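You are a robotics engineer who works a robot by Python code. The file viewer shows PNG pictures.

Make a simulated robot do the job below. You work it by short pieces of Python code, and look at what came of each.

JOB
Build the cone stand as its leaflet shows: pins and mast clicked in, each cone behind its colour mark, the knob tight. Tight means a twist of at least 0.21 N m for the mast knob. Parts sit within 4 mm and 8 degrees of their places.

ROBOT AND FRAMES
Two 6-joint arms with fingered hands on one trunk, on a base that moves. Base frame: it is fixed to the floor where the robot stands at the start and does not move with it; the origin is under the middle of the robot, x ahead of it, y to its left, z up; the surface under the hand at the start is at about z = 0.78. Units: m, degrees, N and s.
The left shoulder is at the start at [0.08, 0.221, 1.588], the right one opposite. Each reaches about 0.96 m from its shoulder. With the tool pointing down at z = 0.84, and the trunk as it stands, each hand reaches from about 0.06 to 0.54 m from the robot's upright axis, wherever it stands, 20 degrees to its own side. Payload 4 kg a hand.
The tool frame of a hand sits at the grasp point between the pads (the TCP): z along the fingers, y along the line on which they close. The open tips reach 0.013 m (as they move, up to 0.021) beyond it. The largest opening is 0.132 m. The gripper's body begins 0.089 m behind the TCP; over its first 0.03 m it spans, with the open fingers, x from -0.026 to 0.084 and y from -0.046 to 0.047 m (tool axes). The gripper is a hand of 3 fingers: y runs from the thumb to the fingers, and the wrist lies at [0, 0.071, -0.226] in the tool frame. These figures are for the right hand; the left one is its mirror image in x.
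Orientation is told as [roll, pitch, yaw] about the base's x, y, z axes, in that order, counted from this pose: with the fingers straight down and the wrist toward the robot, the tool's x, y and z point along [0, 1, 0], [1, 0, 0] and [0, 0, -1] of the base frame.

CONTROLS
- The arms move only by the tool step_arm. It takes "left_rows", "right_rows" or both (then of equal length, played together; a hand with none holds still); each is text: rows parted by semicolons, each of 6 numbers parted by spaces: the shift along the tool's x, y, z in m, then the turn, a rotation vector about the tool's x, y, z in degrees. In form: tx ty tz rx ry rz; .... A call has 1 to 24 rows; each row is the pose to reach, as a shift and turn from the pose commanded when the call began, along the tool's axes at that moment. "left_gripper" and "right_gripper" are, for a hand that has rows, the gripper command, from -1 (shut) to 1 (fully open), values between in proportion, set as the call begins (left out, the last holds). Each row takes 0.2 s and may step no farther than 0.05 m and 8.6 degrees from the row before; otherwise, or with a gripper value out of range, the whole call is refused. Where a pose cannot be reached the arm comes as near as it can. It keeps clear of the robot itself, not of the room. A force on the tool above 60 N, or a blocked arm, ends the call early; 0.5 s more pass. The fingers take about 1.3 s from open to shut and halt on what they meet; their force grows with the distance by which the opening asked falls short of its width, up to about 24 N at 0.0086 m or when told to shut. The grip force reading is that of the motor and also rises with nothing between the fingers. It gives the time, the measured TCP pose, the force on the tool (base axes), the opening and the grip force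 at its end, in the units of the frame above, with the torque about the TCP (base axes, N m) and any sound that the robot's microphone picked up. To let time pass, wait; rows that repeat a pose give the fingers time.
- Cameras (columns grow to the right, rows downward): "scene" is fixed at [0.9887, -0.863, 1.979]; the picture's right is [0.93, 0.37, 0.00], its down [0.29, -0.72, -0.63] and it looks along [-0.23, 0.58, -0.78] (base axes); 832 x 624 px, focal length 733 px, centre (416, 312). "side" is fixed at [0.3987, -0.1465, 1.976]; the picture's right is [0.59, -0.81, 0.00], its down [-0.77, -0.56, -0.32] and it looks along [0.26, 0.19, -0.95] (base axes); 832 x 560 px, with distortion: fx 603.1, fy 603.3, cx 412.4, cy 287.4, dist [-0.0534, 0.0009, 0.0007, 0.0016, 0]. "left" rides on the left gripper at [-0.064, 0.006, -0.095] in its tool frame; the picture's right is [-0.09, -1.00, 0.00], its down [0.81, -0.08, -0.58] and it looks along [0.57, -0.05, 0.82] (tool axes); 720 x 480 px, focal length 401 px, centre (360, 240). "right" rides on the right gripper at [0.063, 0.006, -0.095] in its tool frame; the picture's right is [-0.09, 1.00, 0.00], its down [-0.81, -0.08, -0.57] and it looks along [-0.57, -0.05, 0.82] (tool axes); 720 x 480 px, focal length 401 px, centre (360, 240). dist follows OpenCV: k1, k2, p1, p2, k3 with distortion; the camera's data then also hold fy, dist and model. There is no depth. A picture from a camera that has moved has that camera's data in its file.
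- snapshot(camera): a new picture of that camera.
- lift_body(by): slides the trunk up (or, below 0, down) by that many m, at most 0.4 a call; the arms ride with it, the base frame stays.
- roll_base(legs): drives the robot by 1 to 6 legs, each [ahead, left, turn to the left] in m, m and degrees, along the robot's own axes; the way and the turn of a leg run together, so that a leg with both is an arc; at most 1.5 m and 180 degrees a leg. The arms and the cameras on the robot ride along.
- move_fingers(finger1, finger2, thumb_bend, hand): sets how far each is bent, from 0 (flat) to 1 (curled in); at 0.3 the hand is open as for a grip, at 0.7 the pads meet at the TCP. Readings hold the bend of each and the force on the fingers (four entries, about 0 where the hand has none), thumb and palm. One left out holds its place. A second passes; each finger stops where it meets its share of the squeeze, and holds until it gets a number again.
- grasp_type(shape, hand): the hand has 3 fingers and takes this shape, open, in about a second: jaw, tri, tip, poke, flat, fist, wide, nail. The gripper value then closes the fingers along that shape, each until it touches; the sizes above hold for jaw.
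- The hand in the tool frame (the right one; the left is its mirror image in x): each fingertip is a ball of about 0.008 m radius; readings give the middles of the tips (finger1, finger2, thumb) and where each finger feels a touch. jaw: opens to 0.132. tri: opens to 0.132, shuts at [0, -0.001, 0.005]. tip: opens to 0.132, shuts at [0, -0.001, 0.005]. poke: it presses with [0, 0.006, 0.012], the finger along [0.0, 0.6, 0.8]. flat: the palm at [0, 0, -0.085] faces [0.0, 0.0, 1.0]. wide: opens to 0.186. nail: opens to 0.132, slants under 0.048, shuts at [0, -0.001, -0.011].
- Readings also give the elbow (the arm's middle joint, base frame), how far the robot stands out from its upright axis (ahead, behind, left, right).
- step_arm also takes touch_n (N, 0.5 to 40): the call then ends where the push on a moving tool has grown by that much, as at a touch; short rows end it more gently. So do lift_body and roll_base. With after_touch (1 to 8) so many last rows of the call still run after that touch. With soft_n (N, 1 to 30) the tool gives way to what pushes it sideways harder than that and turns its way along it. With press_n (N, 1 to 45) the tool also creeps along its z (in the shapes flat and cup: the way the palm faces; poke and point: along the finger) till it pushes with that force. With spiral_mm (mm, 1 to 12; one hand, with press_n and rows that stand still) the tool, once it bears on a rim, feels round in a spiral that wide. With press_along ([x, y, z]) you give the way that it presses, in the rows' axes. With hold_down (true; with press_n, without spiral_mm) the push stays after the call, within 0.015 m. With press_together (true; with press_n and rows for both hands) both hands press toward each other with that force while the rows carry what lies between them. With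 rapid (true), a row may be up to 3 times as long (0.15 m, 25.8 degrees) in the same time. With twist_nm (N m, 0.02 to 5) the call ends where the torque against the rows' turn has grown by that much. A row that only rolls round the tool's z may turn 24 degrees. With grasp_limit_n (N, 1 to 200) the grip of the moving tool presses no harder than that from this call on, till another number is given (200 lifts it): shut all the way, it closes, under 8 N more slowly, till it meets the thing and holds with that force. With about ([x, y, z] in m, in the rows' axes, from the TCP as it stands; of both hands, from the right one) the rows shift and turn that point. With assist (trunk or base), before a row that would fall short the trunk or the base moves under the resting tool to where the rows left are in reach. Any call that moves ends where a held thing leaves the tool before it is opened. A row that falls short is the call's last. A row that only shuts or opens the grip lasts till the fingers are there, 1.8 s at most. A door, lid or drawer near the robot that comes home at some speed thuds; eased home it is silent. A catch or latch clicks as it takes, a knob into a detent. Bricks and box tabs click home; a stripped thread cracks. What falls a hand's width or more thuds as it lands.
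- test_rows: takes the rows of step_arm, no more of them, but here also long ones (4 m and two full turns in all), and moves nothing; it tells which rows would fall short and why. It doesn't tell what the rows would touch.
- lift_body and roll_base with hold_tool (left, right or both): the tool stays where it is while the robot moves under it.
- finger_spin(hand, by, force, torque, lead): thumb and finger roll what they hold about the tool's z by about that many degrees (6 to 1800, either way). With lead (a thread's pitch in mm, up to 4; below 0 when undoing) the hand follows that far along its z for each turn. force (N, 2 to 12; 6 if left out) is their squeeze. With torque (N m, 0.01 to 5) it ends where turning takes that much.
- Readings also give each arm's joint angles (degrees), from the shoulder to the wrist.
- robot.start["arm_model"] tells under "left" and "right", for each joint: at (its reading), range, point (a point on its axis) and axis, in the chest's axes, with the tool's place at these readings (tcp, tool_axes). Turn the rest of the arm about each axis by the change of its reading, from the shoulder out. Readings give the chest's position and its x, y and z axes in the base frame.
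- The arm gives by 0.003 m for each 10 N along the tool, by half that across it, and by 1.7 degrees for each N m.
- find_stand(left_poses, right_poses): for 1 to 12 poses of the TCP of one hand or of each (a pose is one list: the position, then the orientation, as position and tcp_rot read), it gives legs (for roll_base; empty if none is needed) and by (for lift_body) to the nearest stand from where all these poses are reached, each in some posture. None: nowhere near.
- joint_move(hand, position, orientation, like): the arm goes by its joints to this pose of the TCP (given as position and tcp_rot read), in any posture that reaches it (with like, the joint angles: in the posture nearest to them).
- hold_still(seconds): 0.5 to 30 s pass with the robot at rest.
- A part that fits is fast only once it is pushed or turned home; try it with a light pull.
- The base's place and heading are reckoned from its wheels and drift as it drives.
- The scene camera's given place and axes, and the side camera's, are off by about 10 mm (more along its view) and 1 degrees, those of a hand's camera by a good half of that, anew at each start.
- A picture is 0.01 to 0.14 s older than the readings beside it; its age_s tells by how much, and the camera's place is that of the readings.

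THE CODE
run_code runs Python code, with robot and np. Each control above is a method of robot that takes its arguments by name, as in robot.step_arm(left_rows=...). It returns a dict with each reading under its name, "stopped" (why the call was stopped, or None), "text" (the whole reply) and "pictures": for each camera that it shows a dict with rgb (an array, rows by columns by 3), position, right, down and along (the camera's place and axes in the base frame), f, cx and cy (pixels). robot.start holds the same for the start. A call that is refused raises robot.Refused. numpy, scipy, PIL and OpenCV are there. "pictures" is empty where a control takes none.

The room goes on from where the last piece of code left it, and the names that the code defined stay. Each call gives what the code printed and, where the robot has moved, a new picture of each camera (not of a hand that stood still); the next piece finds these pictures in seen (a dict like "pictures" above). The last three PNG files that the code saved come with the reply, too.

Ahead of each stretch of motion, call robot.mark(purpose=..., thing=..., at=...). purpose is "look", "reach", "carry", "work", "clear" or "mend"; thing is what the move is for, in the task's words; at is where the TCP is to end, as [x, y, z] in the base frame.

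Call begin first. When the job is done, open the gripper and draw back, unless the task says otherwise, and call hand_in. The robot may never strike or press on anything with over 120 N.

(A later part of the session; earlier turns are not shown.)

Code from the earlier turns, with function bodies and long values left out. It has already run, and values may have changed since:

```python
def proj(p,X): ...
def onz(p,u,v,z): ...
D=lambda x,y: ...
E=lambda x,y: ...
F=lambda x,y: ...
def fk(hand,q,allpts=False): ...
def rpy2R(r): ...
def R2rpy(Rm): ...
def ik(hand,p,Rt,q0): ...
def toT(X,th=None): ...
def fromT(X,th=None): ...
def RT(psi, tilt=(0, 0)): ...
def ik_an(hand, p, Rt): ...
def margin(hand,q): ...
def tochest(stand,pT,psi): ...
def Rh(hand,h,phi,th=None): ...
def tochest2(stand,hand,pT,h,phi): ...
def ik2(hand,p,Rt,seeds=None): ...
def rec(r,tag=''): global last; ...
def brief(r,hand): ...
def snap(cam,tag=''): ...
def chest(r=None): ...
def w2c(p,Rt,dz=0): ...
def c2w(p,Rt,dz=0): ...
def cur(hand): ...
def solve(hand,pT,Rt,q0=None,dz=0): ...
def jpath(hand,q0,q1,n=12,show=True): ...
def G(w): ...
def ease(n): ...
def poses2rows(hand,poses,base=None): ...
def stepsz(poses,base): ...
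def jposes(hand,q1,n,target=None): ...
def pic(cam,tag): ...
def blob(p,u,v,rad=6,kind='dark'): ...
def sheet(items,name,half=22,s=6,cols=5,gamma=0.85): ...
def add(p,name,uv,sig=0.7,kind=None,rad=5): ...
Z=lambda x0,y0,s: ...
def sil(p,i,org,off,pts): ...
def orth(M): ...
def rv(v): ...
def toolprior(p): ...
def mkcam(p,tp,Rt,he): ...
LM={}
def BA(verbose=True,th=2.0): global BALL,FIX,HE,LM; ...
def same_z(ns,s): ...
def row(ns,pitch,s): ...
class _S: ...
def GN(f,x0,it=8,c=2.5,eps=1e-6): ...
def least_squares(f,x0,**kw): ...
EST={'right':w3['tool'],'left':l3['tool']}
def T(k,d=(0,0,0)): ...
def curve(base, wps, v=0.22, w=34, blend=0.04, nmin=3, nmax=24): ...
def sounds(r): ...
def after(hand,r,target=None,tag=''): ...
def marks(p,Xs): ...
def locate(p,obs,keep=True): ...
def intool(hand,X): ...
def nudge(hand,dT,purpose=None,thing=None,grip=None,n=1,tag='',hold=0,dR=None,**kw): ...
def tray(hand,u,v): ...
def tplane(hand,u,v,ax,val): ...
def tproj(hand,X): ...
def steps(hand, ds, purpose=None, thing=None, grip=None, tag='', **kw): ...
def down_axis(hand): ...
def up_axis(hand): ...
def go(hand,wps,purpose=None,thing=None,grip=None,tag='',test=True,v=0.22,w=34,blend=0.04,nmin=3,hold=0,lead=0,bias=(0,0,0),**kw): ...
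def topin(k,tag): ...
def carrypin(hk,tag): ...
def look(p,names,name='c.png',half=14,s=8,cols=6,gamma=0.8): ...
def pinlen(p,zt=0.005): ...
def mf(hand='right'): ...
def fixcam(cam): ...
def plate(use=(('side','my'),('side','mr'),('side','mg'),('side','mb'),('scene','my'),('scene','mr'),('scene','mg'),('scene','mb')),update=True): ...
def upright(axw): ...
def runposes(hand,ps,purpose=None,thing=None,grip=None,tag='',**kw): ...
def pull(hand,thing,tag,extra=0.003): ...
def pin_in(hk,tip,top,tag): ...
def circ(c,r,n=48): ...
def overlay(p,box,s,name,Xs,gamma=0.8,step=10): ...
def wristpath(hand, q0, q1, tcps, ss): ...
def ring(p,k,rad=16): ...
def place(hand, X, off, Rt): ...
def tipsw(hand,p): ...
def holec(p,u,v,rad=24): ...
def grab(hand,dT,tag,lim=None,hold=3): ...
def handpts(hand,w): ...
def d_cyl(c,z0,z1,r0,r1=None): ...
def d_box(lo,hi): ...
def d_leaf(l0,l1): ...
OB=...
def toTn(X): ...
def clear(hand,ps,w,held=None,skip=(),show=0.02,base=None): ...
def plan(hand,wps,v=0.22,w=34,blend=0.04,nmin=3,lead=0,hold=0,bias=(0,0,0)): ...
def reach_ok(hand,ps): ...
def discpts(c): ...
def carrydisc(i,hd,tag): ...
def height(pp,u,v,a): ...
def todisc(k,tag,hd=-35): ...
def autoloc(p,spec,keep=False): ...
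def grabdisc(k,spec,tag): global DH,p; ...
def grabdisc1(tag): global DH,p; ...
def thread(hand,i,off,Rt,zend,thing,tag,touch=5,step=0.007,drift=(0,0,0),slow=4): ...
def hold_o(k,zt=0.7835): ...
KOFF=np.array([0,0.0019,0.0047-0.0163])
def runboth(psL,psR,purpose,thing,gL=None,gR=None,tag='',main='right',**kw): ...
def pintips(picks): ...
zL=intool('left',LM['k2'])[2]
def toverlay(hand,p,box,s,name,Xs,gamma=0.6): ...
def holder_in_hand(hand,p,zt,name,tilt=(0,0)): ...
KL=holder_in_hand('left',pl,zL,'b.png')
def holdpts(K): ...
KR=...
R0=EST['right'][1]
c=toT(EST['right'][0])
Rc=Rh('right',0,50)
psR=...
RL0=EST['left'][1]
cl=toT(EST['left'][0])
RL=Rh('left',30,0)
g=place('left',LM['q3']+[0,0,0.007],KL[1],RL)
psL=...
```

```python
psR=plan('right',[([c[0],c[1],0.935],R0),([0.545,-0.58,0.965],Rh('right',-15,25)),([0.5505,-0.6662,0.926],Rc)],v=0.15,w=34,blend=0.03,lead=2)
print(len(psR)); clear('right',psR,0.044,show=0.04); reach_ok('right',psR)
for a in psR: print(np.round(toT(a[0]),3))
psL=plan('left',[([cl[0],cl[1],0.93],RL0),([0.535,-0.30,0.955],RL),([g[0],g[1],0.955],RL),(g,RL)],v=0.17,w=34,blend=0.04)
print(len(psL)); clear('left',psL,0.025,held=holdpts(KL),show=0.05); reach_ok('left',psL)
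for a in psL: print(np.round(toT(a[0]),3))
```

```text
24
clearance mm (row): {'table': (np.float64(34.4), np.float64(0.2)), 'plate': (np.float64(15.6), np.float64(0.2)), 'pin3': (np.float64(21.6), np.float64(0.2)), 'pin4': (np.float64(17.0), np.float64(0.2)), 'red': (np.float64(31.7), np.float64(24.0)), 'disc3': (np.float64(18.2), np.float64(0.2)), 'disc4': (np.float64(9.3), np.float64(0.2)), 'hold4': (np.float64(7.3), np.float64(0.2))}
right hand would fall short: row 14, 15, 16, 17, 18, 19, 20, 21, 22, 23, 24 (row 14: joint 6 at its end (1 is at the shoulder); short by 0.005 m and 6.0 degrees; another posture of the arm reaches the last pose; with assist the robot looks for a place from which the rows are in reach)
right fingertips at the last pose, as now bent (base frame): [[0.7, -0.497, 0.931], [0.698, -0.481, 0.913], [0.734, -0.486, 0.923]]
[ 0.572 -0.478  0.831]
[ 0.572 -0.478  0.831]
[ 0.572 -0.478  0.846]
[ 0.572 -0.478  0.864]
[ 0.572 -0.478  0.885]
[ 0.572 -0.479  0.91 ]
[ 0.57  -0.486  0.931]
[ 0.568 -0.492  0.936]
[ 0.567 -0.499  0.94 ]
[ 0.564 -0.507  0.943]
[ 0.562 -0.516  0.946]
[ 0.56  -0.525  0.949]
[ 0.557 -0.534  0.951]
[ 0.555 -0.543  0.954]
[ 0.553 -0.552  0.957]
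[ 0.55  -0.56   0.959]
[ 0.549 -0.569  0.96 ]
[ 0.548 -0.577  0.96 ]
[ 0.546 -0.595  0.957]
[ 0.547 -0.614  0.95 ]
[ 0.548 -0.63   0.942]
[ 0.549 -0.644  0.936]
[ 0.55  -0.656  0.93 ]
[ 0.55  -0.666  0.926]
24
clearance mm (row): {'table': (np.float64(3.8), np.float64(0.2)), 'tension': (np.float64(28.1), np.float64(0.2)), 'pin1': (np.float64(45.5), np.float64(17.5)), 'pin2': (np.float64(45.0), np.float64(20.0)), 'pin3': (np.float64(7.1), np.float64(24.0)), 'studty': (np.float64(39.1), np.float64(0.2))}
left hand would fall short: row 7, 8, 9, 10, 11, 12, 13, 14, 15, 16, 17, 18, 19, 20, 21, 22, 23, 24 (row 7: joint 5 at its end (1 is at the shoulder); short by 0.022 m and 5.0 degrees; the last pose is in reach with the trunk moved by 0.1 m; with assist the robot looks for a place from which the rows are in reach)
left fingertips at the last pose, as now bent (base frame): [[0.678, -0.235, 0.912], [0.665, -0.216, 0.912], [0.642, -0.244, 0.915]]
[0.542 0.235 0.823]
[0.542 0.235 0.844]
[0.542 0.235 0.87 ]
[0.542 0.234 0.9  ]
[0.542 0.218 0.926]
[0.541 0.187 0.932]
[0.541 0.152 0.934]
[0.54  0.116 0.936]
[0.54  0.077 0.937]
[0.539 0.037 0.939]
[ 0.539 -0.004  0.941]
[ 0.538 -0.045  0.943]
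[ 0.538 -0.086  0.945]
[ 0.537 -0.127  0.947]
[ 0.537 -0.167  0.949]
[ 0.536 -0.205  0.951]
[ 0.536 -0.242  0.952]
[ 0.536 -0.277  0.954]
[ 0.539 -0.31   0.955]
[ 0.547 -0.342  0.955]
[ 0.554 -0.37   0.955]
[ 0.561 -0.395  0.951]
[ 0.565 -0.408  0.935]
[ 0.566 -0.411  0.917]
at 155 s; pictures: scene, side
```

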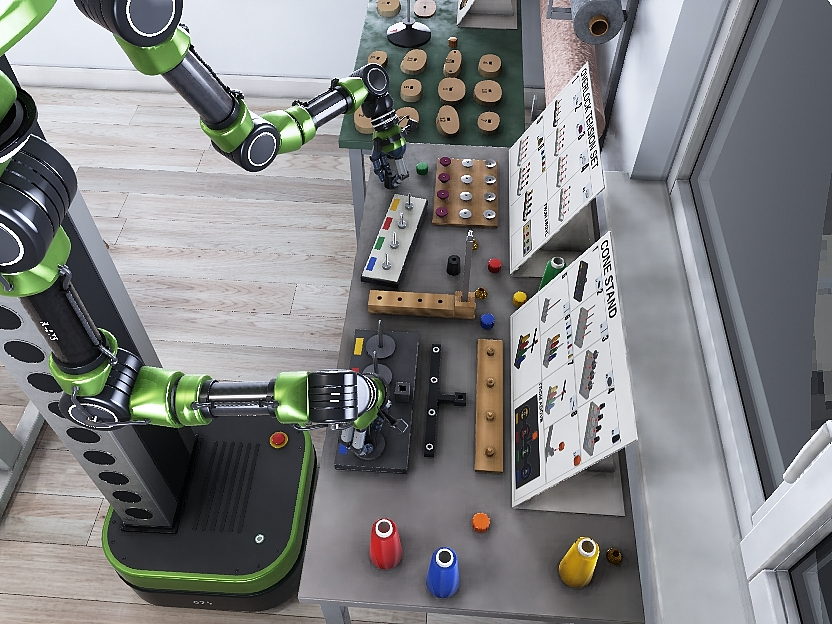

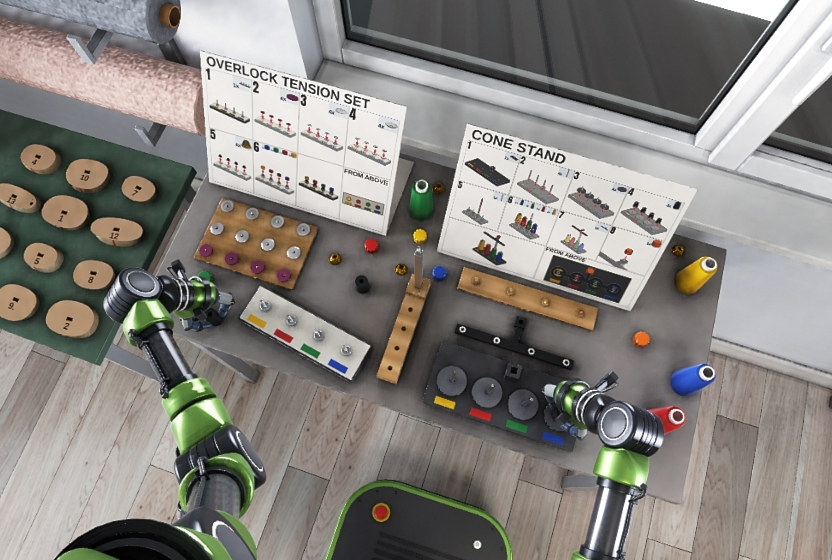

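```python
def qpath(hand,ps,dz=0,show=True,q0=None):
    q=np.array(last[hand+'_joint angles'] if q0 is None else q0); out=[]
    for i,(tp,Rt) in enumerate(ps):
        q,e=solve(hand,toT(tp),Rt,q,dz); out.append(q)
        if show: print(i+1,np.round(toT(tp),3),np.round(q[[0,1,3,4,5,6]]),round(e,4))
    return np.array(out)
qpath('right',psR); qpath('left',psL)
print(toT(Rc[:,0]),toT(Rc[:,2]))
```

```text
1 [ 0.572 -0.478  0.831] [ -0.  -8. 105.  34. -76. 120.] 0.0
2 [ 0.572 -0.478  0.831] [ -0.  -8. 105.  34. -76. 120.] 0.0
3 [ 0.572 -0.478  0.846] [ -0.  -8. 107.  34. -78. 121.] 0.0
4 [ 0.572 -0.478  0.864] [ -0.  -7. 110.  34. -81. 123.] 0.0
5 [ 0.572 -0.478  0.885] [ -0.  -7. 113.  33. -84. 125.] 0.0
6 [ 0.572 -0.479  0.91 ] [ -0.  -6. 117.  33. -87. 127.] 0.0
7 [ 0.57  -0.486  0.931] [  0.  -6. 120.  33. -90. 129.] 0.0
8 [ 0.568 -0.492  0.936] [ -1.  -7. 122.  27. -87. 135.] 0.0
9 [ 0.567 -0.499  0.94 ] [ -2.  -8. 124.  21. -85. 141.] 0.0
10 [ 0.564 -0.507  0.943] [ -4.  -9. 126.  14. -83. 148.] 0.0
11 [ 0.562 -0.516  0.946] [ -6. -10. 127.   7. -81. 156.] 0.0
12 [ 0.56  -0.525  0.949] [ -8. -10. 127.  -1. -81. 163.] 0.0
13 [ 0.557 -0.534  0.951] [-10. -10. 127.  -9. -82. 171.] 0.0
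14 [ 0.555 -0.543  0.954] [ -8.  -9. 127. -12. -83. 172.] 0.019
15 [ 0.553 -0.552  0.957] [ -6.  -8. 127. -14. -85. 172.] 0.0395
16 [ 0.55  -0.56   0.959] [ -5.  -7. 127. -17. -88. 172.] 0.0591
17 [ 0.549 -0.569  0.96 ] [ -4.  -5. 126. -20. -90. 172.] 0.0774
18 [ 0.548 -0.577  0.96 ] [ -3.  -3. 125. -24. -93. 172.] 0.0945
19 [ 0.546 -0.595  0.957] [ -4.  -4. 123. -28. -92. 172.] 0.0867
20 [ 0.547 -0.614  0.95 ] [ -5.  -5. 121. -32. -89. 172.] 0.0732
21 [ 0.548 -0.63   0.942] [ -5.  -6. 119. -36. -85. 172.] 0.0628
22 [ 0.549 -0.644  0.936] [ -5.  -7. 117. -39. -81. 172.] 0.0548
23 [ 0.55  -0.656  0.93 ] [ -6.  -8. 115. -42. -78. 172.] 0.0488
24 [ 0.55  -0.666  0.926] [ -6.  -9. 113. -44. -76. 172.] 0.0445
1 [0.542 0.235 0.823] [ 52.  17.  74.  40. -96.  84.] 0.0
2 [0.542 0.235 0.844] [ 52.  17.  78.  40. -99.  87.] 0.0
3 [0.542 0.235 0.87 ] [  52.   17.   82.   40. -102.   90.] 0.0
4 [0.542 0.234 0.9  ] [  52.   17.   86.   41. -105.   93.] 0.0
5 [0.542 0.218 0.926] [  51.   16.   92.   42. -109.   96.] 0.0
6 [0.541 0.187 0.932] [  48.   14.   96.   43. -114.   93.] 0.0
7 [0.541 0.152 0.934] [  45.   11.  101.   43. -115.   91.] 0.0099
8 [0.54  0.116 0.936] [  40.    7.  105.   42. -115.   88.] 0.0226
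9 [0.54  0.077 0.937] [  35.    3.  110.   42. -115.   85.] 0.0338
10 [0.539 0.037 0.939] [  30.   -1.  113.   41. -115.   82.] 0.0431
11 [ 0.539 -0.004  0.941] [  23.   -4.  116.   40. -115.   80.] 0.0509
12 [ 0.538 -0.045  0.943] [  16.   -6.  119.   39. -115.   77.] 0.0572
13 [ 0.538 -0.086  0.945] [   9.   -7.  120.   38. -115.   75.] 0.0626
14 [ 0.537 -0.127  0.947] [   2.   -8.  121.   37. -115.   73.] 0.0674
15 [ 0.537 -0.167  0.949] [  -5.   -8.  120.   36. -115.   71.] 0.0722
16 [ 0.536 -0.205  0.951] [ -12.   -7.  119.   35. -115.   69.] 0.077
17 [ 0.536 -0.242  0.952] [ -18.   -5.  118.   35. -115.   67.] 0.0819
18 [ 0.536 -0.277  0.954] [ -23.   -3.  116.   34. -115.   64.] 0.0869
19 [ 0.539 -0.31   0.955] [ -27.   -0.  112.   34. -115.   63.] 0.0883
20 [ 0.547 -0.342  0.955] [ -30.    5.  107.   36. -115.   67.] 0.081
21 [ 0.554 -0.37   0.955] [ -32.    9.  102.   37. -115.   69.] 0.0739
22 [ 0.561 -0.395  0.951] [ -34.   14.   96.   38. -115.   70.] 0.0652
23 [ 0.565 -0.408  0.935] [ -35.   17.   90.   37. -115.   69.] 0.0538
24 [ 0.566 -0.411  0.917] [ -35.   18.   85.   36. -115.   67.] 0.0447
[-0.1542 -0.6237  0.7663] [-0.1824 -0.7443 -0.6425]
at 155 s; pictures: none, as the robot has not moved
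```

```python
R0=np.array([[0,1,0],[1,0,0],[0,0,-1.]]).T
print(np.round(rpy2R(last['right_tcp_rot'])-EST['right'][1],4))
Rr0=EST['right'][1]; Rc=Rh('right',0,50); RL=Rh('left',30,0); print(toT(Rc[:,0]),toT(Rc[:,2]))
g=place('left',LM['q3']+[0,0,0.007],KL[1],RL)
psR=plan('right',[([c[0],c[1],0.935],Rr0),([0.545,-0.58,0.965],Rh('right',-15,25)),([0.5505,-0.6662,0.926],Rc)],v=0.15,w=34,blend=0.03,lead=2)
print(len(psR)); clear('right',psR,0.044,show=0.04); qpath('right',psR)
psL=plan('left',[([cl[0],cl[1],0.93],RL0),([0.535,-0.30,0.955],RL),([g[0],g[1],0.955],RL),(g,RL)],v=0.17,w=34,blend=0.04)
print(len(psL)); clear('left',psL,0.025,held=holdpts(KL),show=0.05); qpath('left',psL);
```

```text
[[ 0.0001  0.0003 -0.0002]
 [ 0.0003 -0.0001  0.0008]
 [-0.0004 -0.0007  0.    ]]
[0.6428 0.     0.766 ] [ 0.766   0.     -0.6428]
18
clearance mm (row): {'table': (np.float64(34.4), np.float64(0.2)), 'plate': (np.float64(15.6), np.float64(0.2)), 'pin3': (np.float64(21.6), np.float64(0.2)), 'pin4': (np.float64(17.0), np.float64(0.2)), 'disc3': (np.float64(18.2), np.float64(0.2)), 'disc4': (np.float64(9.3), np.float64(0.2)), 'hold4': (np.float64(7.3), np.float64(0.2))}
1 [ 0.572 -0.478  0.831] [ -0.  -8. 105.  34. -76. 120.] 0.0
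2 [ 0.572 -0.478  0.831] [ -0.  -8. 105.  34. -76. 120.] 0.0
3 [ 0.572 -0.478  0.843] [ -0.  -8. 107.  34. -78. 121.] 0.0
4 [ 0.572 -0.478  0.858] [ -0.  -7. 109.  34. -80. 122.] 0.0
5 [ 0.572 -0.478  0.878] [ -0.  -7. 112.  34. -83. 124.] 0.0
6 [ 0.572 -0.478  0.9  ] [ -0.  -7. 115.  33. -86. 126.] 0.0
7 [ 0.571 -0.482  0.924] [  0.  -6. 119.  34. -90. 128.] 0.0
8 [ 0.567 -0.498  0.94 ] [  2.  -7. 123.  34. -91. 123.] 0.0
9 [ 0.561 -0.519  0.947] [  5. -11. 127.  35. -91. 115.] 0.0
10 [ 0.555 -0.541  0.953] [ 10. -14. 130.  37. -91. 106.] 0.0
11 [ 0.55  -0.563  0.959] [ 15. -17. 132.  39. -91.  96.] 0.0
12 [ 0.547 -0.585  0.959] [ 21. -19. 132.  42. -91.  84.] 0.0
13 [ 0.547 -0.604  0.954] [ 27. -21. 131.  47. -91.  72.] 0.0
14 [ 0.548 -0.621  0.947] [ 33. -22. 128.  51. -92.  61.] 0.0
15 [ 0.549 -0.635  0.94 ] [ 39. -22. 125.  55. -93.  52.] 0.0
16 [ 0.549 -0.648  0.934] [ 43. -21. 122.  58. -95.  44.] 0.0
17 [ 0.55  -0.658  0.93 ] [ 46. -20. 119.  60. -97.  37.] 0.0
18 [ 0.55  -0.666  0.926] [ 49. -19. 117.  61. -98.  33.] 0.0
24
clearance mm (row): {'table': (np.float64(3.4), np.float64(0.2)), 'tension': (np.float64(28.0), np.float64(0.2)), 'pin1': (np.float64(46.9), np.float64(17.5)), 'pin2': (np.float64(43.8), np.float64(24.0)), 'pin3': (np.float64(7.1), np.float64(24.0)), 'pin4': (np.float64(46.3), np.float64(24.0)), 'studty': (np.float64(39.0), np.float64(0.2))}
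1 [0.542 0.235 0.821] [ 52.  17.  73.  40. -95.  84.] 0.0
2 [0.542 0.235 0.841] [ 52.  17.  77.  40. -98.  86.] 0.0
3 [0.542 0.235 0.865] [  52.   17.   81.   40. -101.   89.] 0.0
4 [0.542 0.235 0.893] [  52.   17.   85.   41. -105.   92.] 0.0
5 [0.542 0.225 0.921] [  51.   17.   91.   42. -108.   96.] 0.0
6 [0.542 0.194 0.932] [  49.   14.   97.   42. -109.   99.] 0.0
7 [0.541 0.158 0.934] [  46.   10.  102.   43. -109.  102.] 0.0
8 [0.541 0.12  0.935] [  42.    6.  107.   42. -109.  105.] 0.0
9 [0.54  0.08  0.937] [  38.    2.  112.   42. -107.  108.] 0.0
10 [0.539 0.039 0.939] [  33.   -1.  116.   41. -106.  111.] 0.0
11 [ 0.539 -0.004  0.941] [  27.   -4.  120.   40. -103.  115.] 0.0
12 [ 0.538 -0.047  0.943] [  20.   -6.  123.   39. -100.  119.] 0.0
13 [ 0.538 -0.09   0.945] [ 13.  -8. 125.  37. -97. 123.] 0.0
14 [ 0.537 -0.132  0.947] [  5.  -9. 126.  34. -94. 128.] 0.0
15 [ 0.537 -0.173  0.949] [ -3.  -9. 126.  32. -91. 133.] 0.0
16 [ 0.536 -0.213  0.951] [-10.  -8. 126.  29. -89. 138.] 0.0
17 [ 0.536 -0.252  0.953] [-17.  -7. 125.  26. -87. 143.] 0.0
18 [ 0.537 -0.288  0.954] [-23.  -5. 123.  23. -85. 147.] 0.0
19 [ 0.542 -0.32   0.955] [-27.  -2. 120.  21. -84. 151.] 0.0
20 [ 0.551 -0.35   0.955] [-31.   1. 117.  19. -82. 153.] 0.0
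21 [ 0.559 -0.376  0.955] [-34.   4. 113.  18. -81. 156.] 0.0
22 [ 0.566 -0.397  0.949] [-36.   6. 109.  16. -79. 157.] 0.0
23 [ 0.569 -0.409  0.933] [-37.   7. 106.  16. -76. 157.] 0.0
24 [ 0.57  -0.411  0.917] [-37.   7. 103.  16. -73. 156.] 0.0
at 155 s; pictures: none, as the robot has not moved
```

```python
g=place('left',LM['q3']+[0,0,0.010],KL[1],RL)
psL=plan('left',[([cl[0],cl[1],0.93],RL0),([0.535,-0.30,0.957],RL),([g[0],g[1],0.957],RL),(g,RL)],v=0.17,w=34,blend=0.035)
pl,pr=runboth(psL,psR,'carry','black holder',gR=G(0.044),tag='ok3',main='left')
overlay(pl,(0,0,720,480),1.5,'a.png',[LM[k] for k in('sock','h4','q4','q3','h3','q2','h2','q1','e3','e2','e4','mb','mg','mr')],step=50)
```

```text
reading-target mm [-1.   0.2  1.4] deg [-0.24  0.29  0.1 ]
left t 160.7 stopped None T [ 0.569  -0.4098  0.9214] rot [0.4, 0.1, 136.4] F [0.1, 0.2, -0.8] M [-0.02, 0.02, -0.01] open 0.0205 gf 15.9 ff [8.4, 7.3, 0.0, 0.1, 14.2, 0.0] q [-36.9, 6.2, 0.0, 105.0, 16.1, -74.3, 156.9]
   reading-target mm [ 0.8 -0.4 -1.9] deg [ 0.17 -0.21  0.14]
right t 160.7 stopped None T [ 0.5511 -0.6667  0.9235] rot [50.3, 0.2, -73.4] F [-0.1, 1.1, 0.4] M [0.0, -0.01, -0.02] open 0.0448 gf 0.1 ff [0.0, 0.0, 0.0, 0.0, 0.1, 0.0] q [49.1, -19.5, 0.0, 117.0, 61.4, -98.8, 32.0]
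at 161 s; pictures: scene, right, left, side, a.png
```

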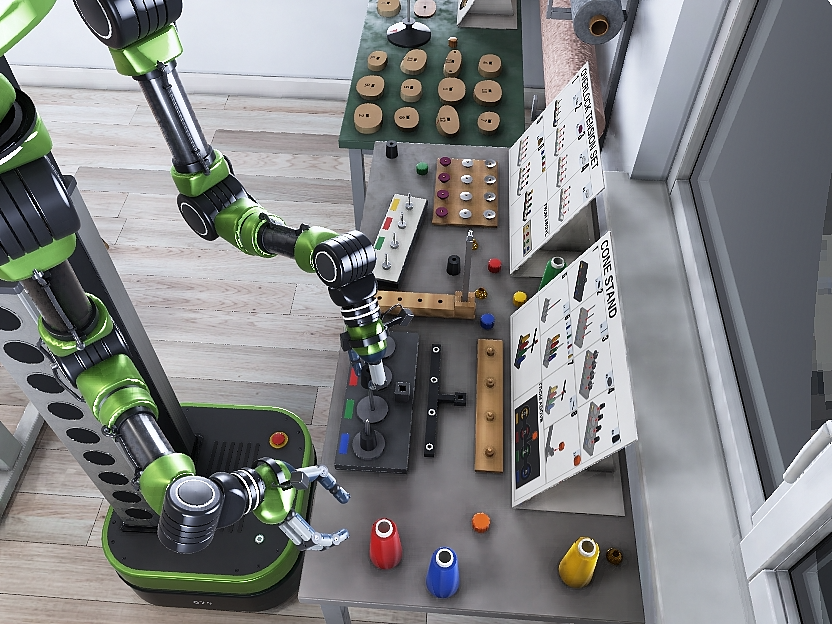

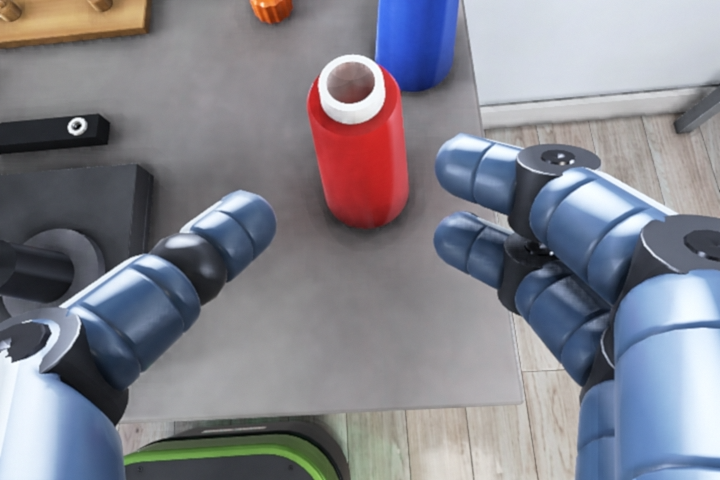

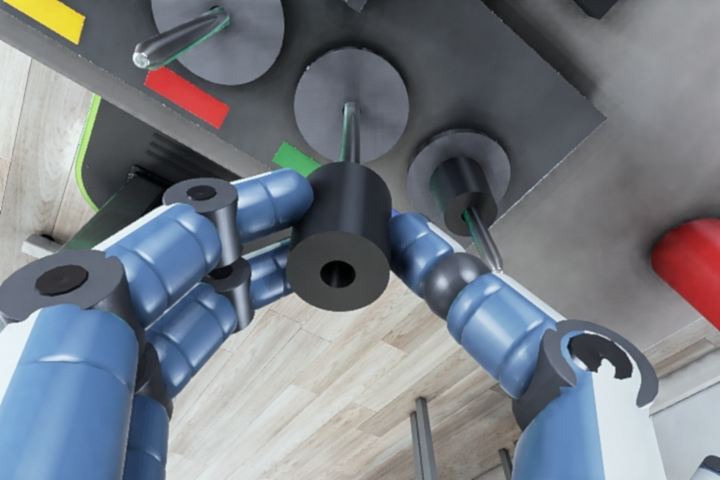

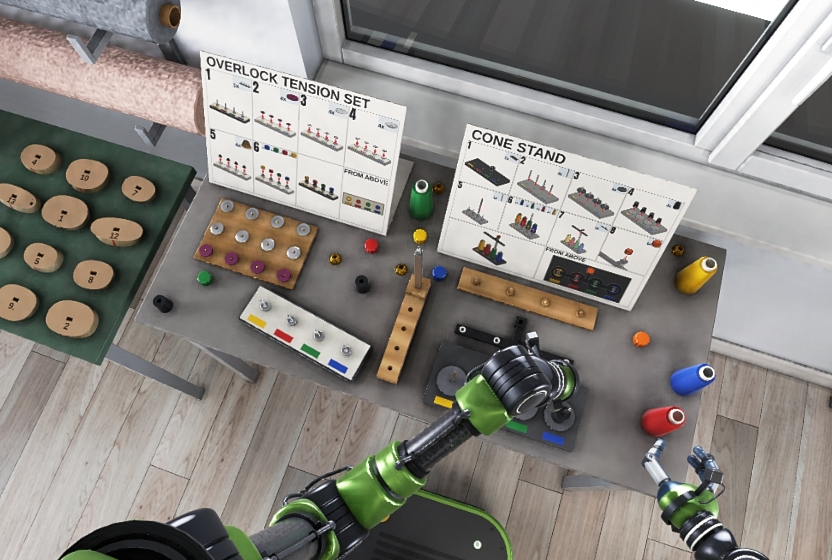

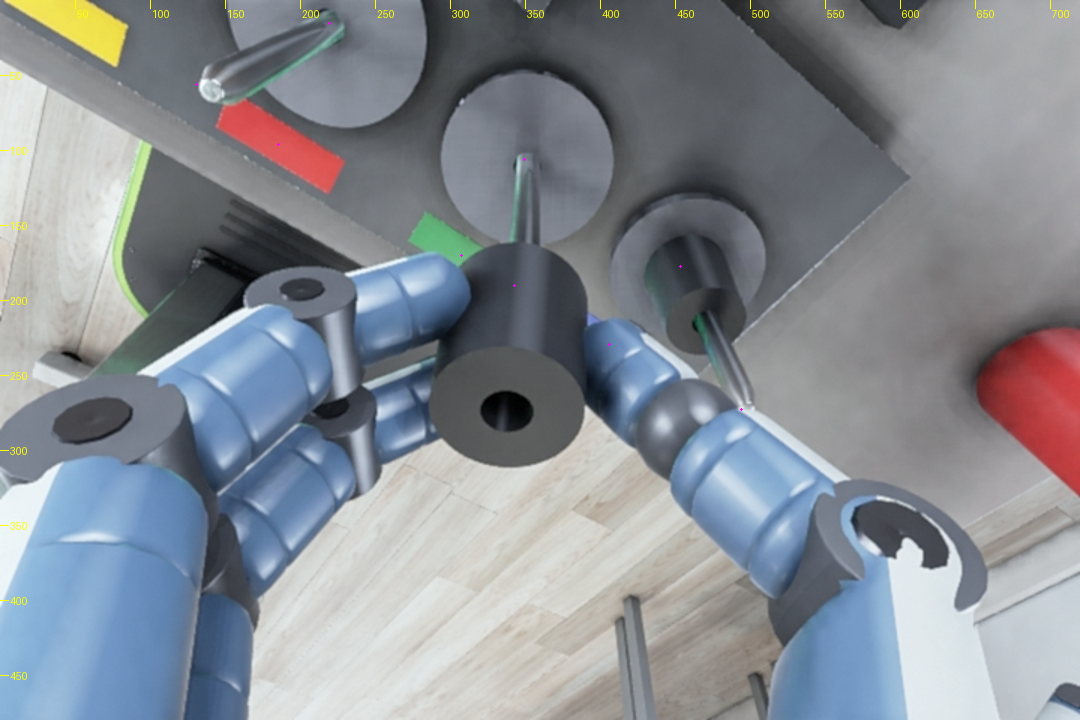

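```python
for i in '1234': LM['c'+i]=LM['h'+i]+[0,0,0.006]
look(pl,['mr','q2','c2','c3','q4','c4'],'a.png',half=18,s=8,cols=3)
KL2=holder_in_hand('left',pl,zL,'b.png'); print(KL)
Xs=sum([circ(LM['c'+i],0.0293) for i in '234'],[])
overlay(pl,(130,0,530,300),3,'c.png',Xs,step=50)
```

```text
left holder top [ 0.0005  0.0016 -0.0117]
(array([ 0.0009,  0.0026, -0.0117]), array([0.0009, 0.0026, 0.0218]))
at 161 s; pictures: a.png, b.png, c.png
```

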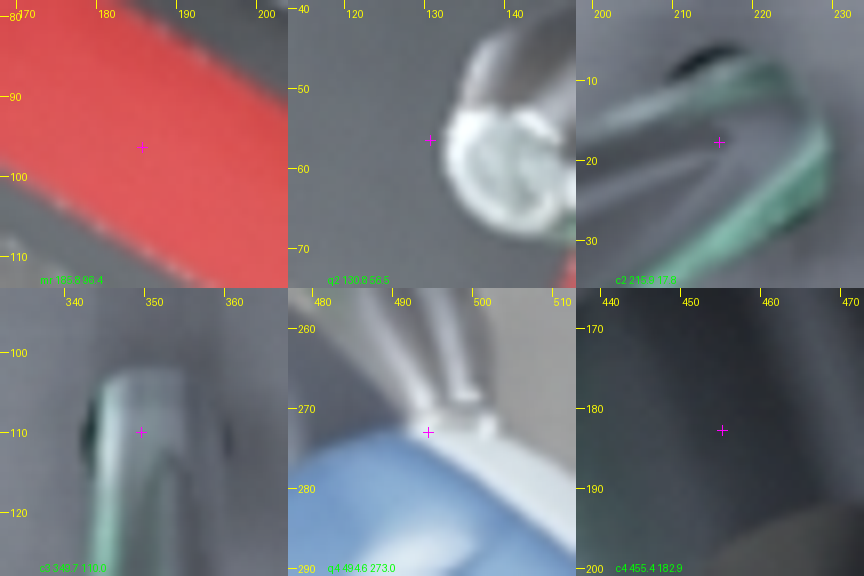

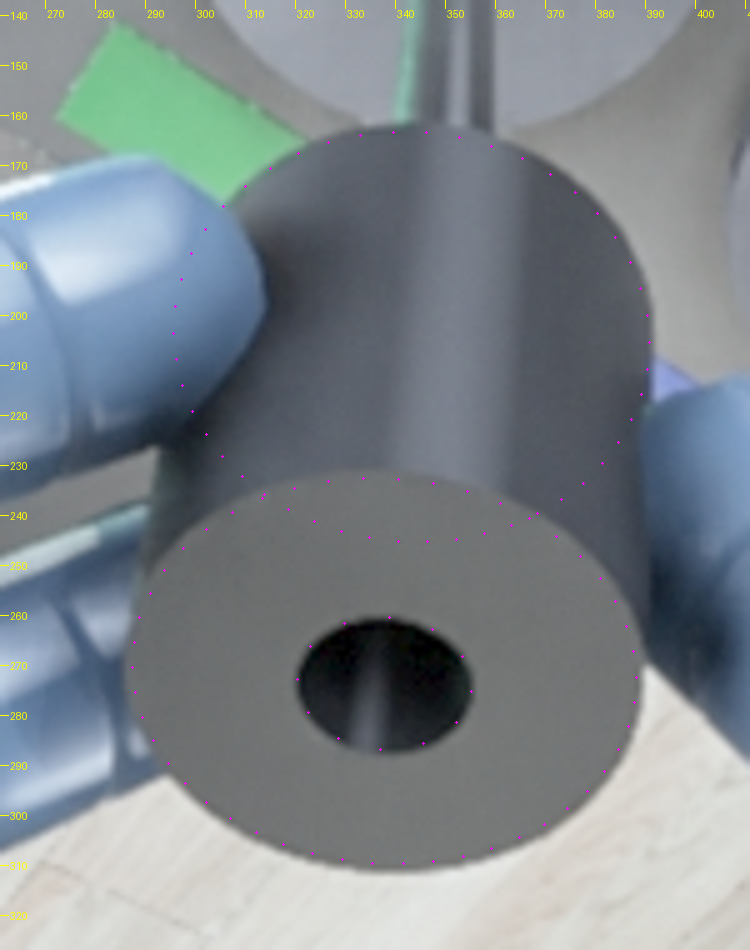

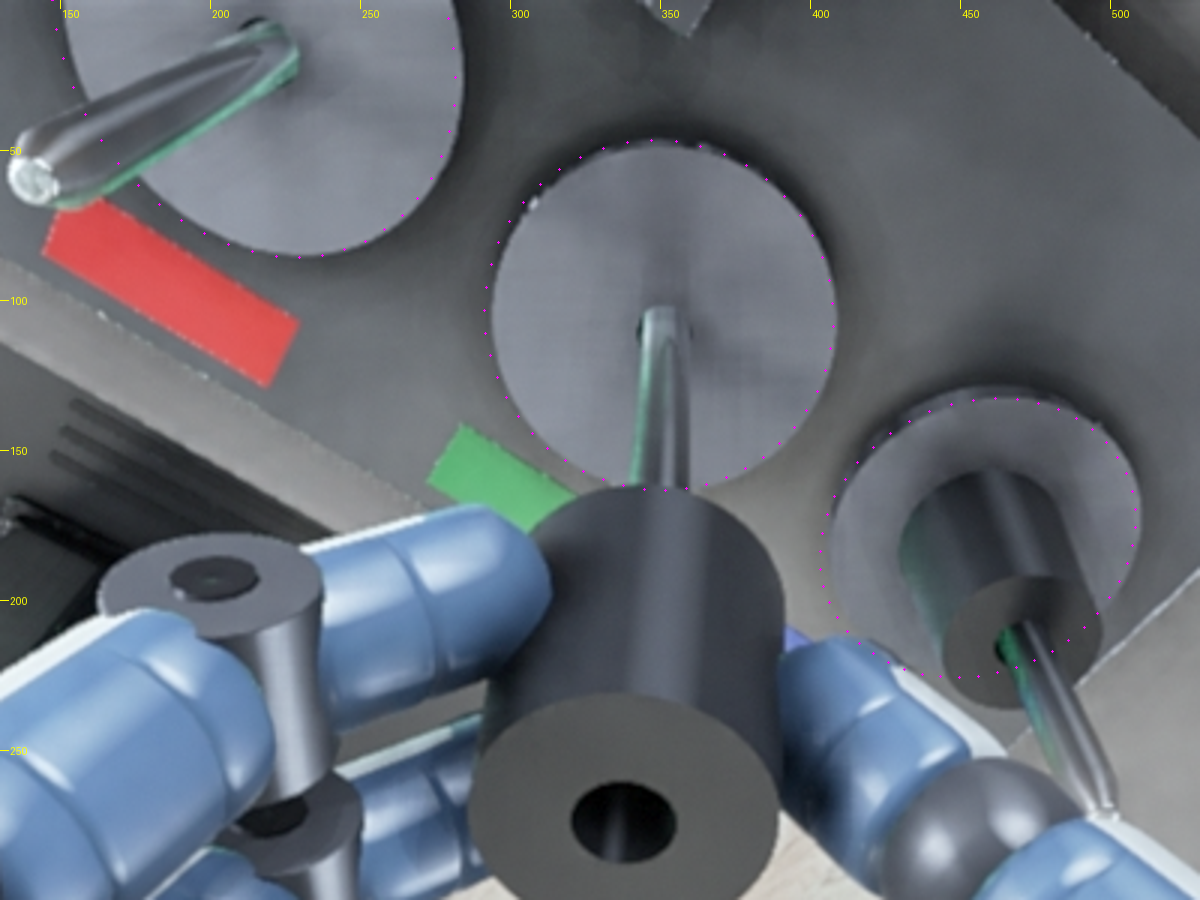

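```python
uvm=blob(pl,186,96,55,'col'); print(uvm)
locate(pl,[('mr',uvm,0.8),('c2',(218.3,18.0),1.0),('c3',(351.5,110.7),0.7),('q4',(497.5,272.5),3)],keep=False)
cal=pl['cal']
for s in np.linspace(0,1,6): print(s,proj(cal,LM['c3']*(1-s)+LM['q3']*s))
print('q2 from the left camera',toT(onz(cal,140.7,60.5,0.8882))-T('h2'))
a=pl['rgb'].astype(float)
for v in(120,140,150,158): print(v,np.round(a[v,336:364].mean(1)).astype(int))
KL=KL2
print('bottom - tip mm',(toT(EST['left'][0]+EST['left'][1]@KL[1])-T('q3'))*1000)
```

```text
(187.3495513611107, 96.0067060625129)
located T [ 0.5689 -0.4101  0.921 ] shift mm [ 0.   0.6 -0.3] [0.02 0.   0.03] {'mr': [0.3, 0.4], 'c2': [-0.3, -0.0], 'c3': [-0.2, -0.6], 'q4': [-1.2, 0.4]}
0.0 [351.3133 110.1166]
0.2 [350.424  121.9363]
0.4 [349.4084 135.435 ]
0.6000000000000001 [348.2375 150.9981]
0.8 [346.8727 169.1381]
1.0 [345.2616 190.553 ]
q2 from the left camera [-0.0003 -0.0014  0.0856]
120 [104 104 104 101  99  97  94 106 142 161 131  99  87  80  77  82  91  88  74  67  66  74  77  83  79  78  78  79]
140 [115 114 114 114 112 111 113 113 102  85  73  65  64  67  70  81  94  95  84  64  58  61  63  78 104 112 111 110]
150 [119 118 117 116 115 116 123 107  83  68  59  58  57  58  69  90 106 105  87  63  54  56  58  73 107 117 117 115]
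158 [124 122 121 122 130 127 106  87  73  60  55  54  50  55  74  96 108 101  81  57  47  49  52  70 106 117 117 117]
bottom - tip mm [-0.1653  0.1327 11.0686]
at 161 s; pictures: none, as the robot has not moved
```

```python
LM['q3']=LM['q3']+fromT([0.0005,-0.0008,0])
pl=thread('left','3',KL[1],RL,0.8295,'black holder','tk3',slow=5)
```

```text
first shift mm [ 0.5548 -1.0187 -1.    ] 16
clearance mm (row): {'disc3': (np.float64(7.9), np.float64(16.0))}
   reading-target mm [0.1 0.6 1.3] deg [-0.22 -0.1   0.13]
left t 165.2 stopped None T [ 0.5706 -0.408   0.8305] rot [0.1, 0.2, 136.4] F [-0.1, -0.7, 1.0] M [0.01, 0.03, -0.01] open 0.0205 gf 15.8 ff [8.2, 8.0, 0.0, 0.1, 14.7, 0.1] q [-36.7, 4.5, 0.0, 91.8, 17.9, -59.8, 151.8]
at 165 s; pictures: scene, left, side
```

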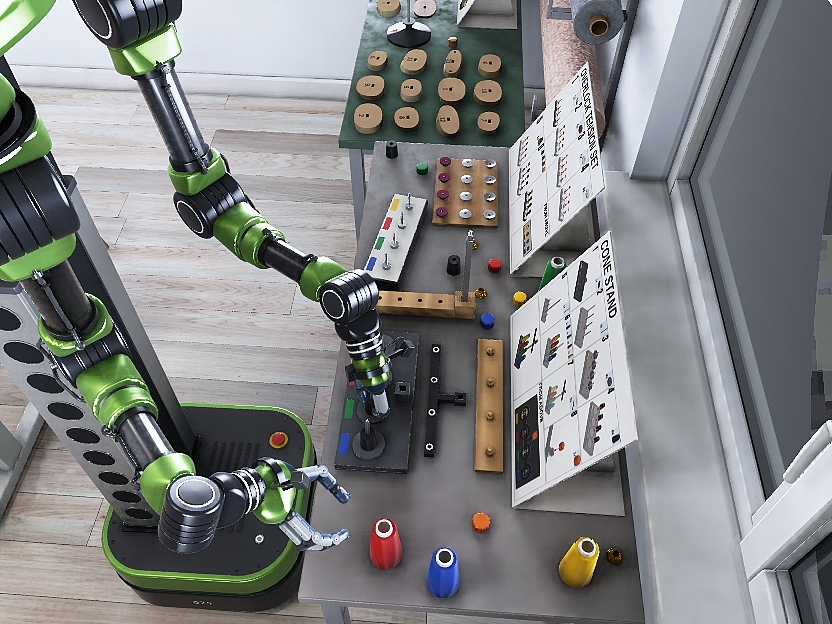

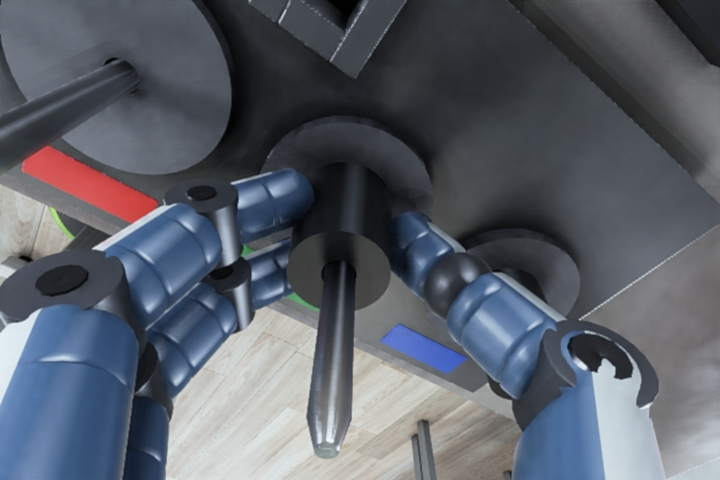

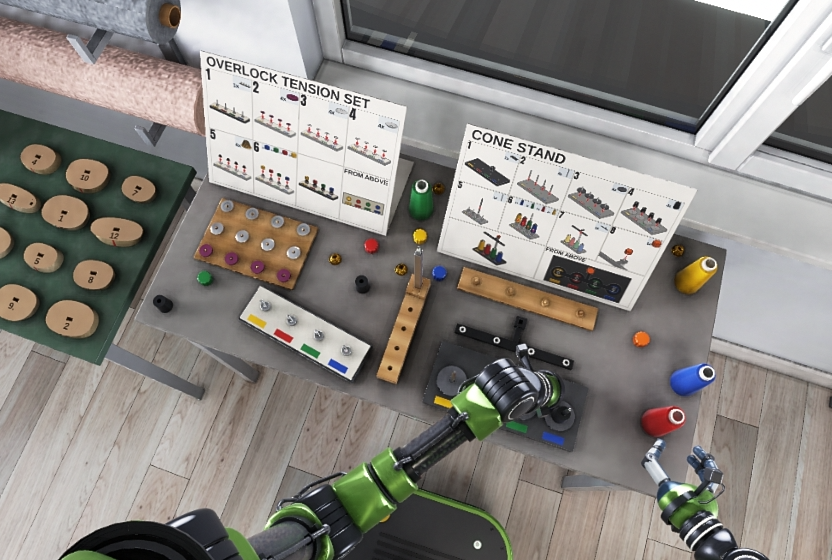

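```python
OB['hold3']=d_cyl(T('h3'),0.8086,0.8421,0.0155,0.013)
cl=toT(EST['left'][0]); RL0=EST['left'][1]; RK=Rh('left',45,0)
g=place('left',LM['k1'],KOFF,RK); print(g)
psL=plan('left',[([cl[0],cl[1],0.935],RL0),([0.535,-0.28,0.945],RL0),([0.533,0.26,0.93],RK),([g[0],g[1],0.885],RK)],v=0.2,w=34,blend=0.03,lead=1)
clear('left',psL,0.046,show=0.06); qq=qpath('left',psL,show=False); print(qq.min(0),qq.max(0))
print(np.round([np.linalg.norm(a[0]-b[0]) for a,b in zip(psL,psL[1:])],3)); print(np.round([toT(a[0]) for a in psL[:8]],3))
```

```text
[0.5346 0.3486 0.8047]
clearance mm (row): {'table': (np.float64(33.6), np.float64(0.2)), 'plate': (np.float64(14.8), np.float64(0.2)), 'sock': (np.float64(33.4), np.float64(0.2)), 'pin1': (np.float64(45.4), np.float64(9.2)), 'k1': (np.float64(58.3), np.float64(24.0)), 'pin2': (np.float64(11.8), np.float64(0.2)), 'pin3': (np.float64(19.4), np.float64(0.2)), 'pin4': (np.float64(21.2), np.float64(0.2)), 'disc2': (np.float64(12.0), np.float64(0.2)), 'disc3': (np.float64(8.8), np.float64(0.2)), 'disc4': (np.float64(17.5), np.float64(0.2)), 'hold4': (np.float64(18.9), np.float64(0.2)), 'hold3': (np.float64(9.5), np.float64(0.2))}
[ -36.2466   -9.8866    0.       57.7968   16.7052 -110.5891   79.0621] [ 59.5472  33.778    0.     125.5179  43.044  -59.6932 155.8463]
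[0.019 0.024 0.028 0.031 0.035 0.039 0.042 0.045 0.047 0.048 0.049 0.049 0.049 0.048 0.047 0.045 0.042 0.039 0.036 0.032 0.028 0.024 0.019]
[[ 0.571 -0.409  0.83 ]
 [ 0.571 -0.409  0.849]
 [ 0.571 -0.409  0.873]
 [ 0.571 -0.409  0.901]
 [ 0.568 -0.4    0.93 ]
 [ 0.559 -0.367  0.938]
 [ 0.549 -0.329  0.941]
 [ 0.538 -0.288  0.944]]
at 165 s; pictures: none, as the robot has not moved
```

```python
pl=runposes('left',psL,'reach','black holder',grip=G(0.046),tag='ok1')
u,v=proj(pl['cal'],LM['k1']); uv,ax=holec(pl,u,v,16); print((u,v),uv,ax)
Xk=onz(pl['cal'],*uv,0.8163); print(toT(Xk),T('k1'))
overlay(pl,(int(u)-60,int(v)-70,int(u)+60,int(v)+50),5,'a.png',circ(Xk,0.013)+circ(Xk-[0,0,0.0335],0.0155))
```

```text
reading-target mm [3.6 0.2 1.3] deg [ 0.07 -0.09 -0.5 ]
left t 171.9 stopped None T [0.5383 0.349  0.8862] rot [-0.1, 0.0, 150.8] F [0.2, 0.1, 0.6] M [0.01, -0.01, 0.0] open 0.0463 gf 0.0 ff [0.0, 0.1, 0.0, 0.0, 0.0, 0.0] q [59.3, 33.2, 0.0, 59.7, 39.4, -102.1, 79.4]
(np.float64(341.21983171958215), np.float64(153.30729551996802)) (341.2624397277832, 152.51617527008057) (19.21608543395996, 20.483654022216797)
[0.5335 0.3502 0.8163] [0.5332 0.35   0.8163]
at 172 s; pictures: scene, left, side, a.png
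```

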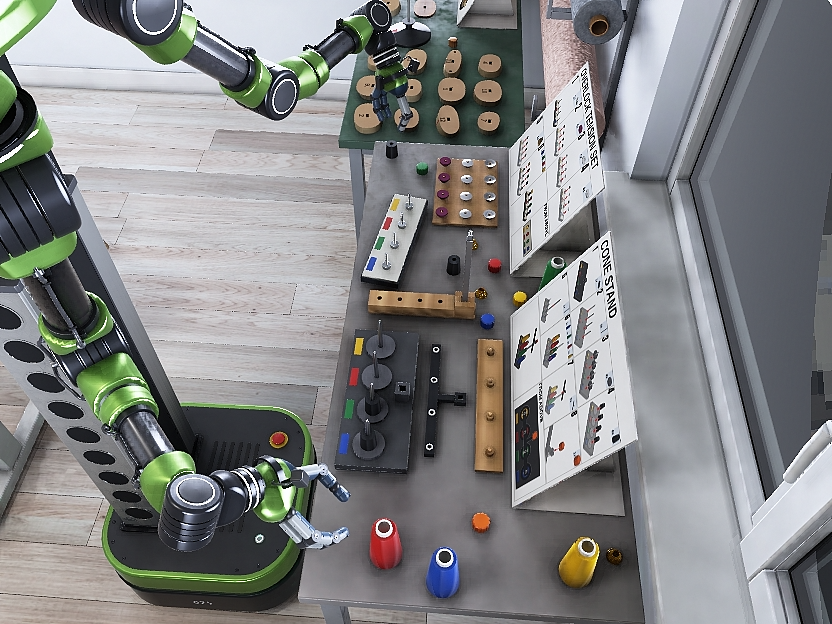

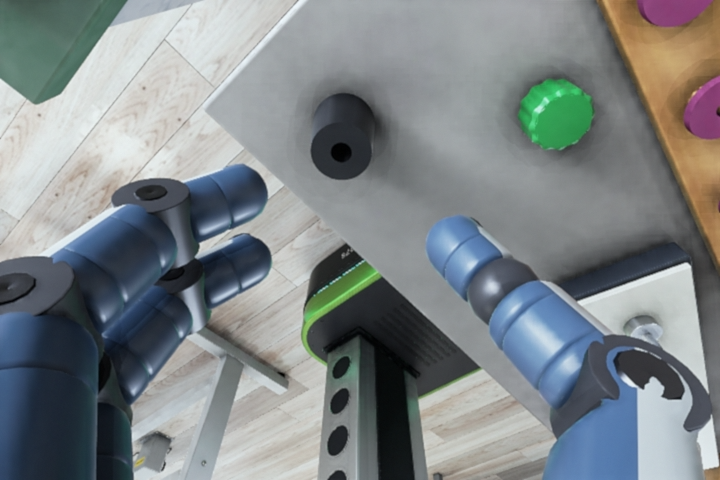

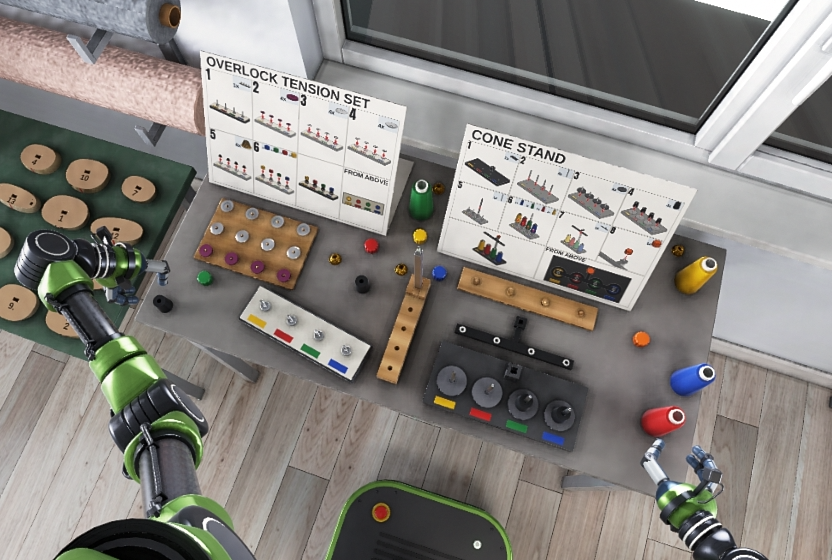

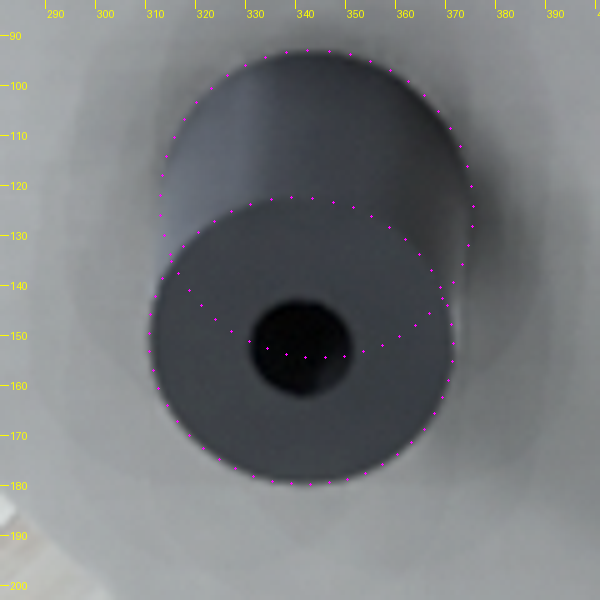

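```python
LM['k1']=Xk
g=place('left',LM['k1'],KOFF,RK)
psL=plan('left',[([g[0],g[1],0.845],RK),(g,RK)],v=0.1,blend=0.02)
clear('left',psL,0.046,show=0.02)
pl=runposes('left',psL,'reach','black holder',tag='gk1')
zt=intool('left',LM['k1'])[2]; K=holder_in_hand('left',pl,zt,'a.png'); print(zt, K[0]-KOFF)
```

```text
clearance mm (row): {'table': (np.float64(8.2), np.float64(6.0)), 'k1': (np.float64(9.1), np.float64(6.0))}
   reading-target mm [ 2.2 -1.1  1. ] deg [ 0.03 -0.07 -0.05]
left t 173.7 stopped None T [0.5361 0.3479 0.8051] rot [-0.1, 0.0, 151.2] F [0.6, 0.5, 0.1] M [-0.05, -0.04, -0.01] open 0.0463 gf 0.0 ff [0.0, 0.0, 0.0, 0.0, 0.1, 0.0] q [59.5, 36.7, 0.0, 39.7, 38.4, -89.2, 69.4]
left holder top [-0.0004  0.003  -0.0106]
-0.01062148016465484 [-0.0004  0.0011  0.001 ]
at 174 s; pictures: scene, left, side, a.png
```

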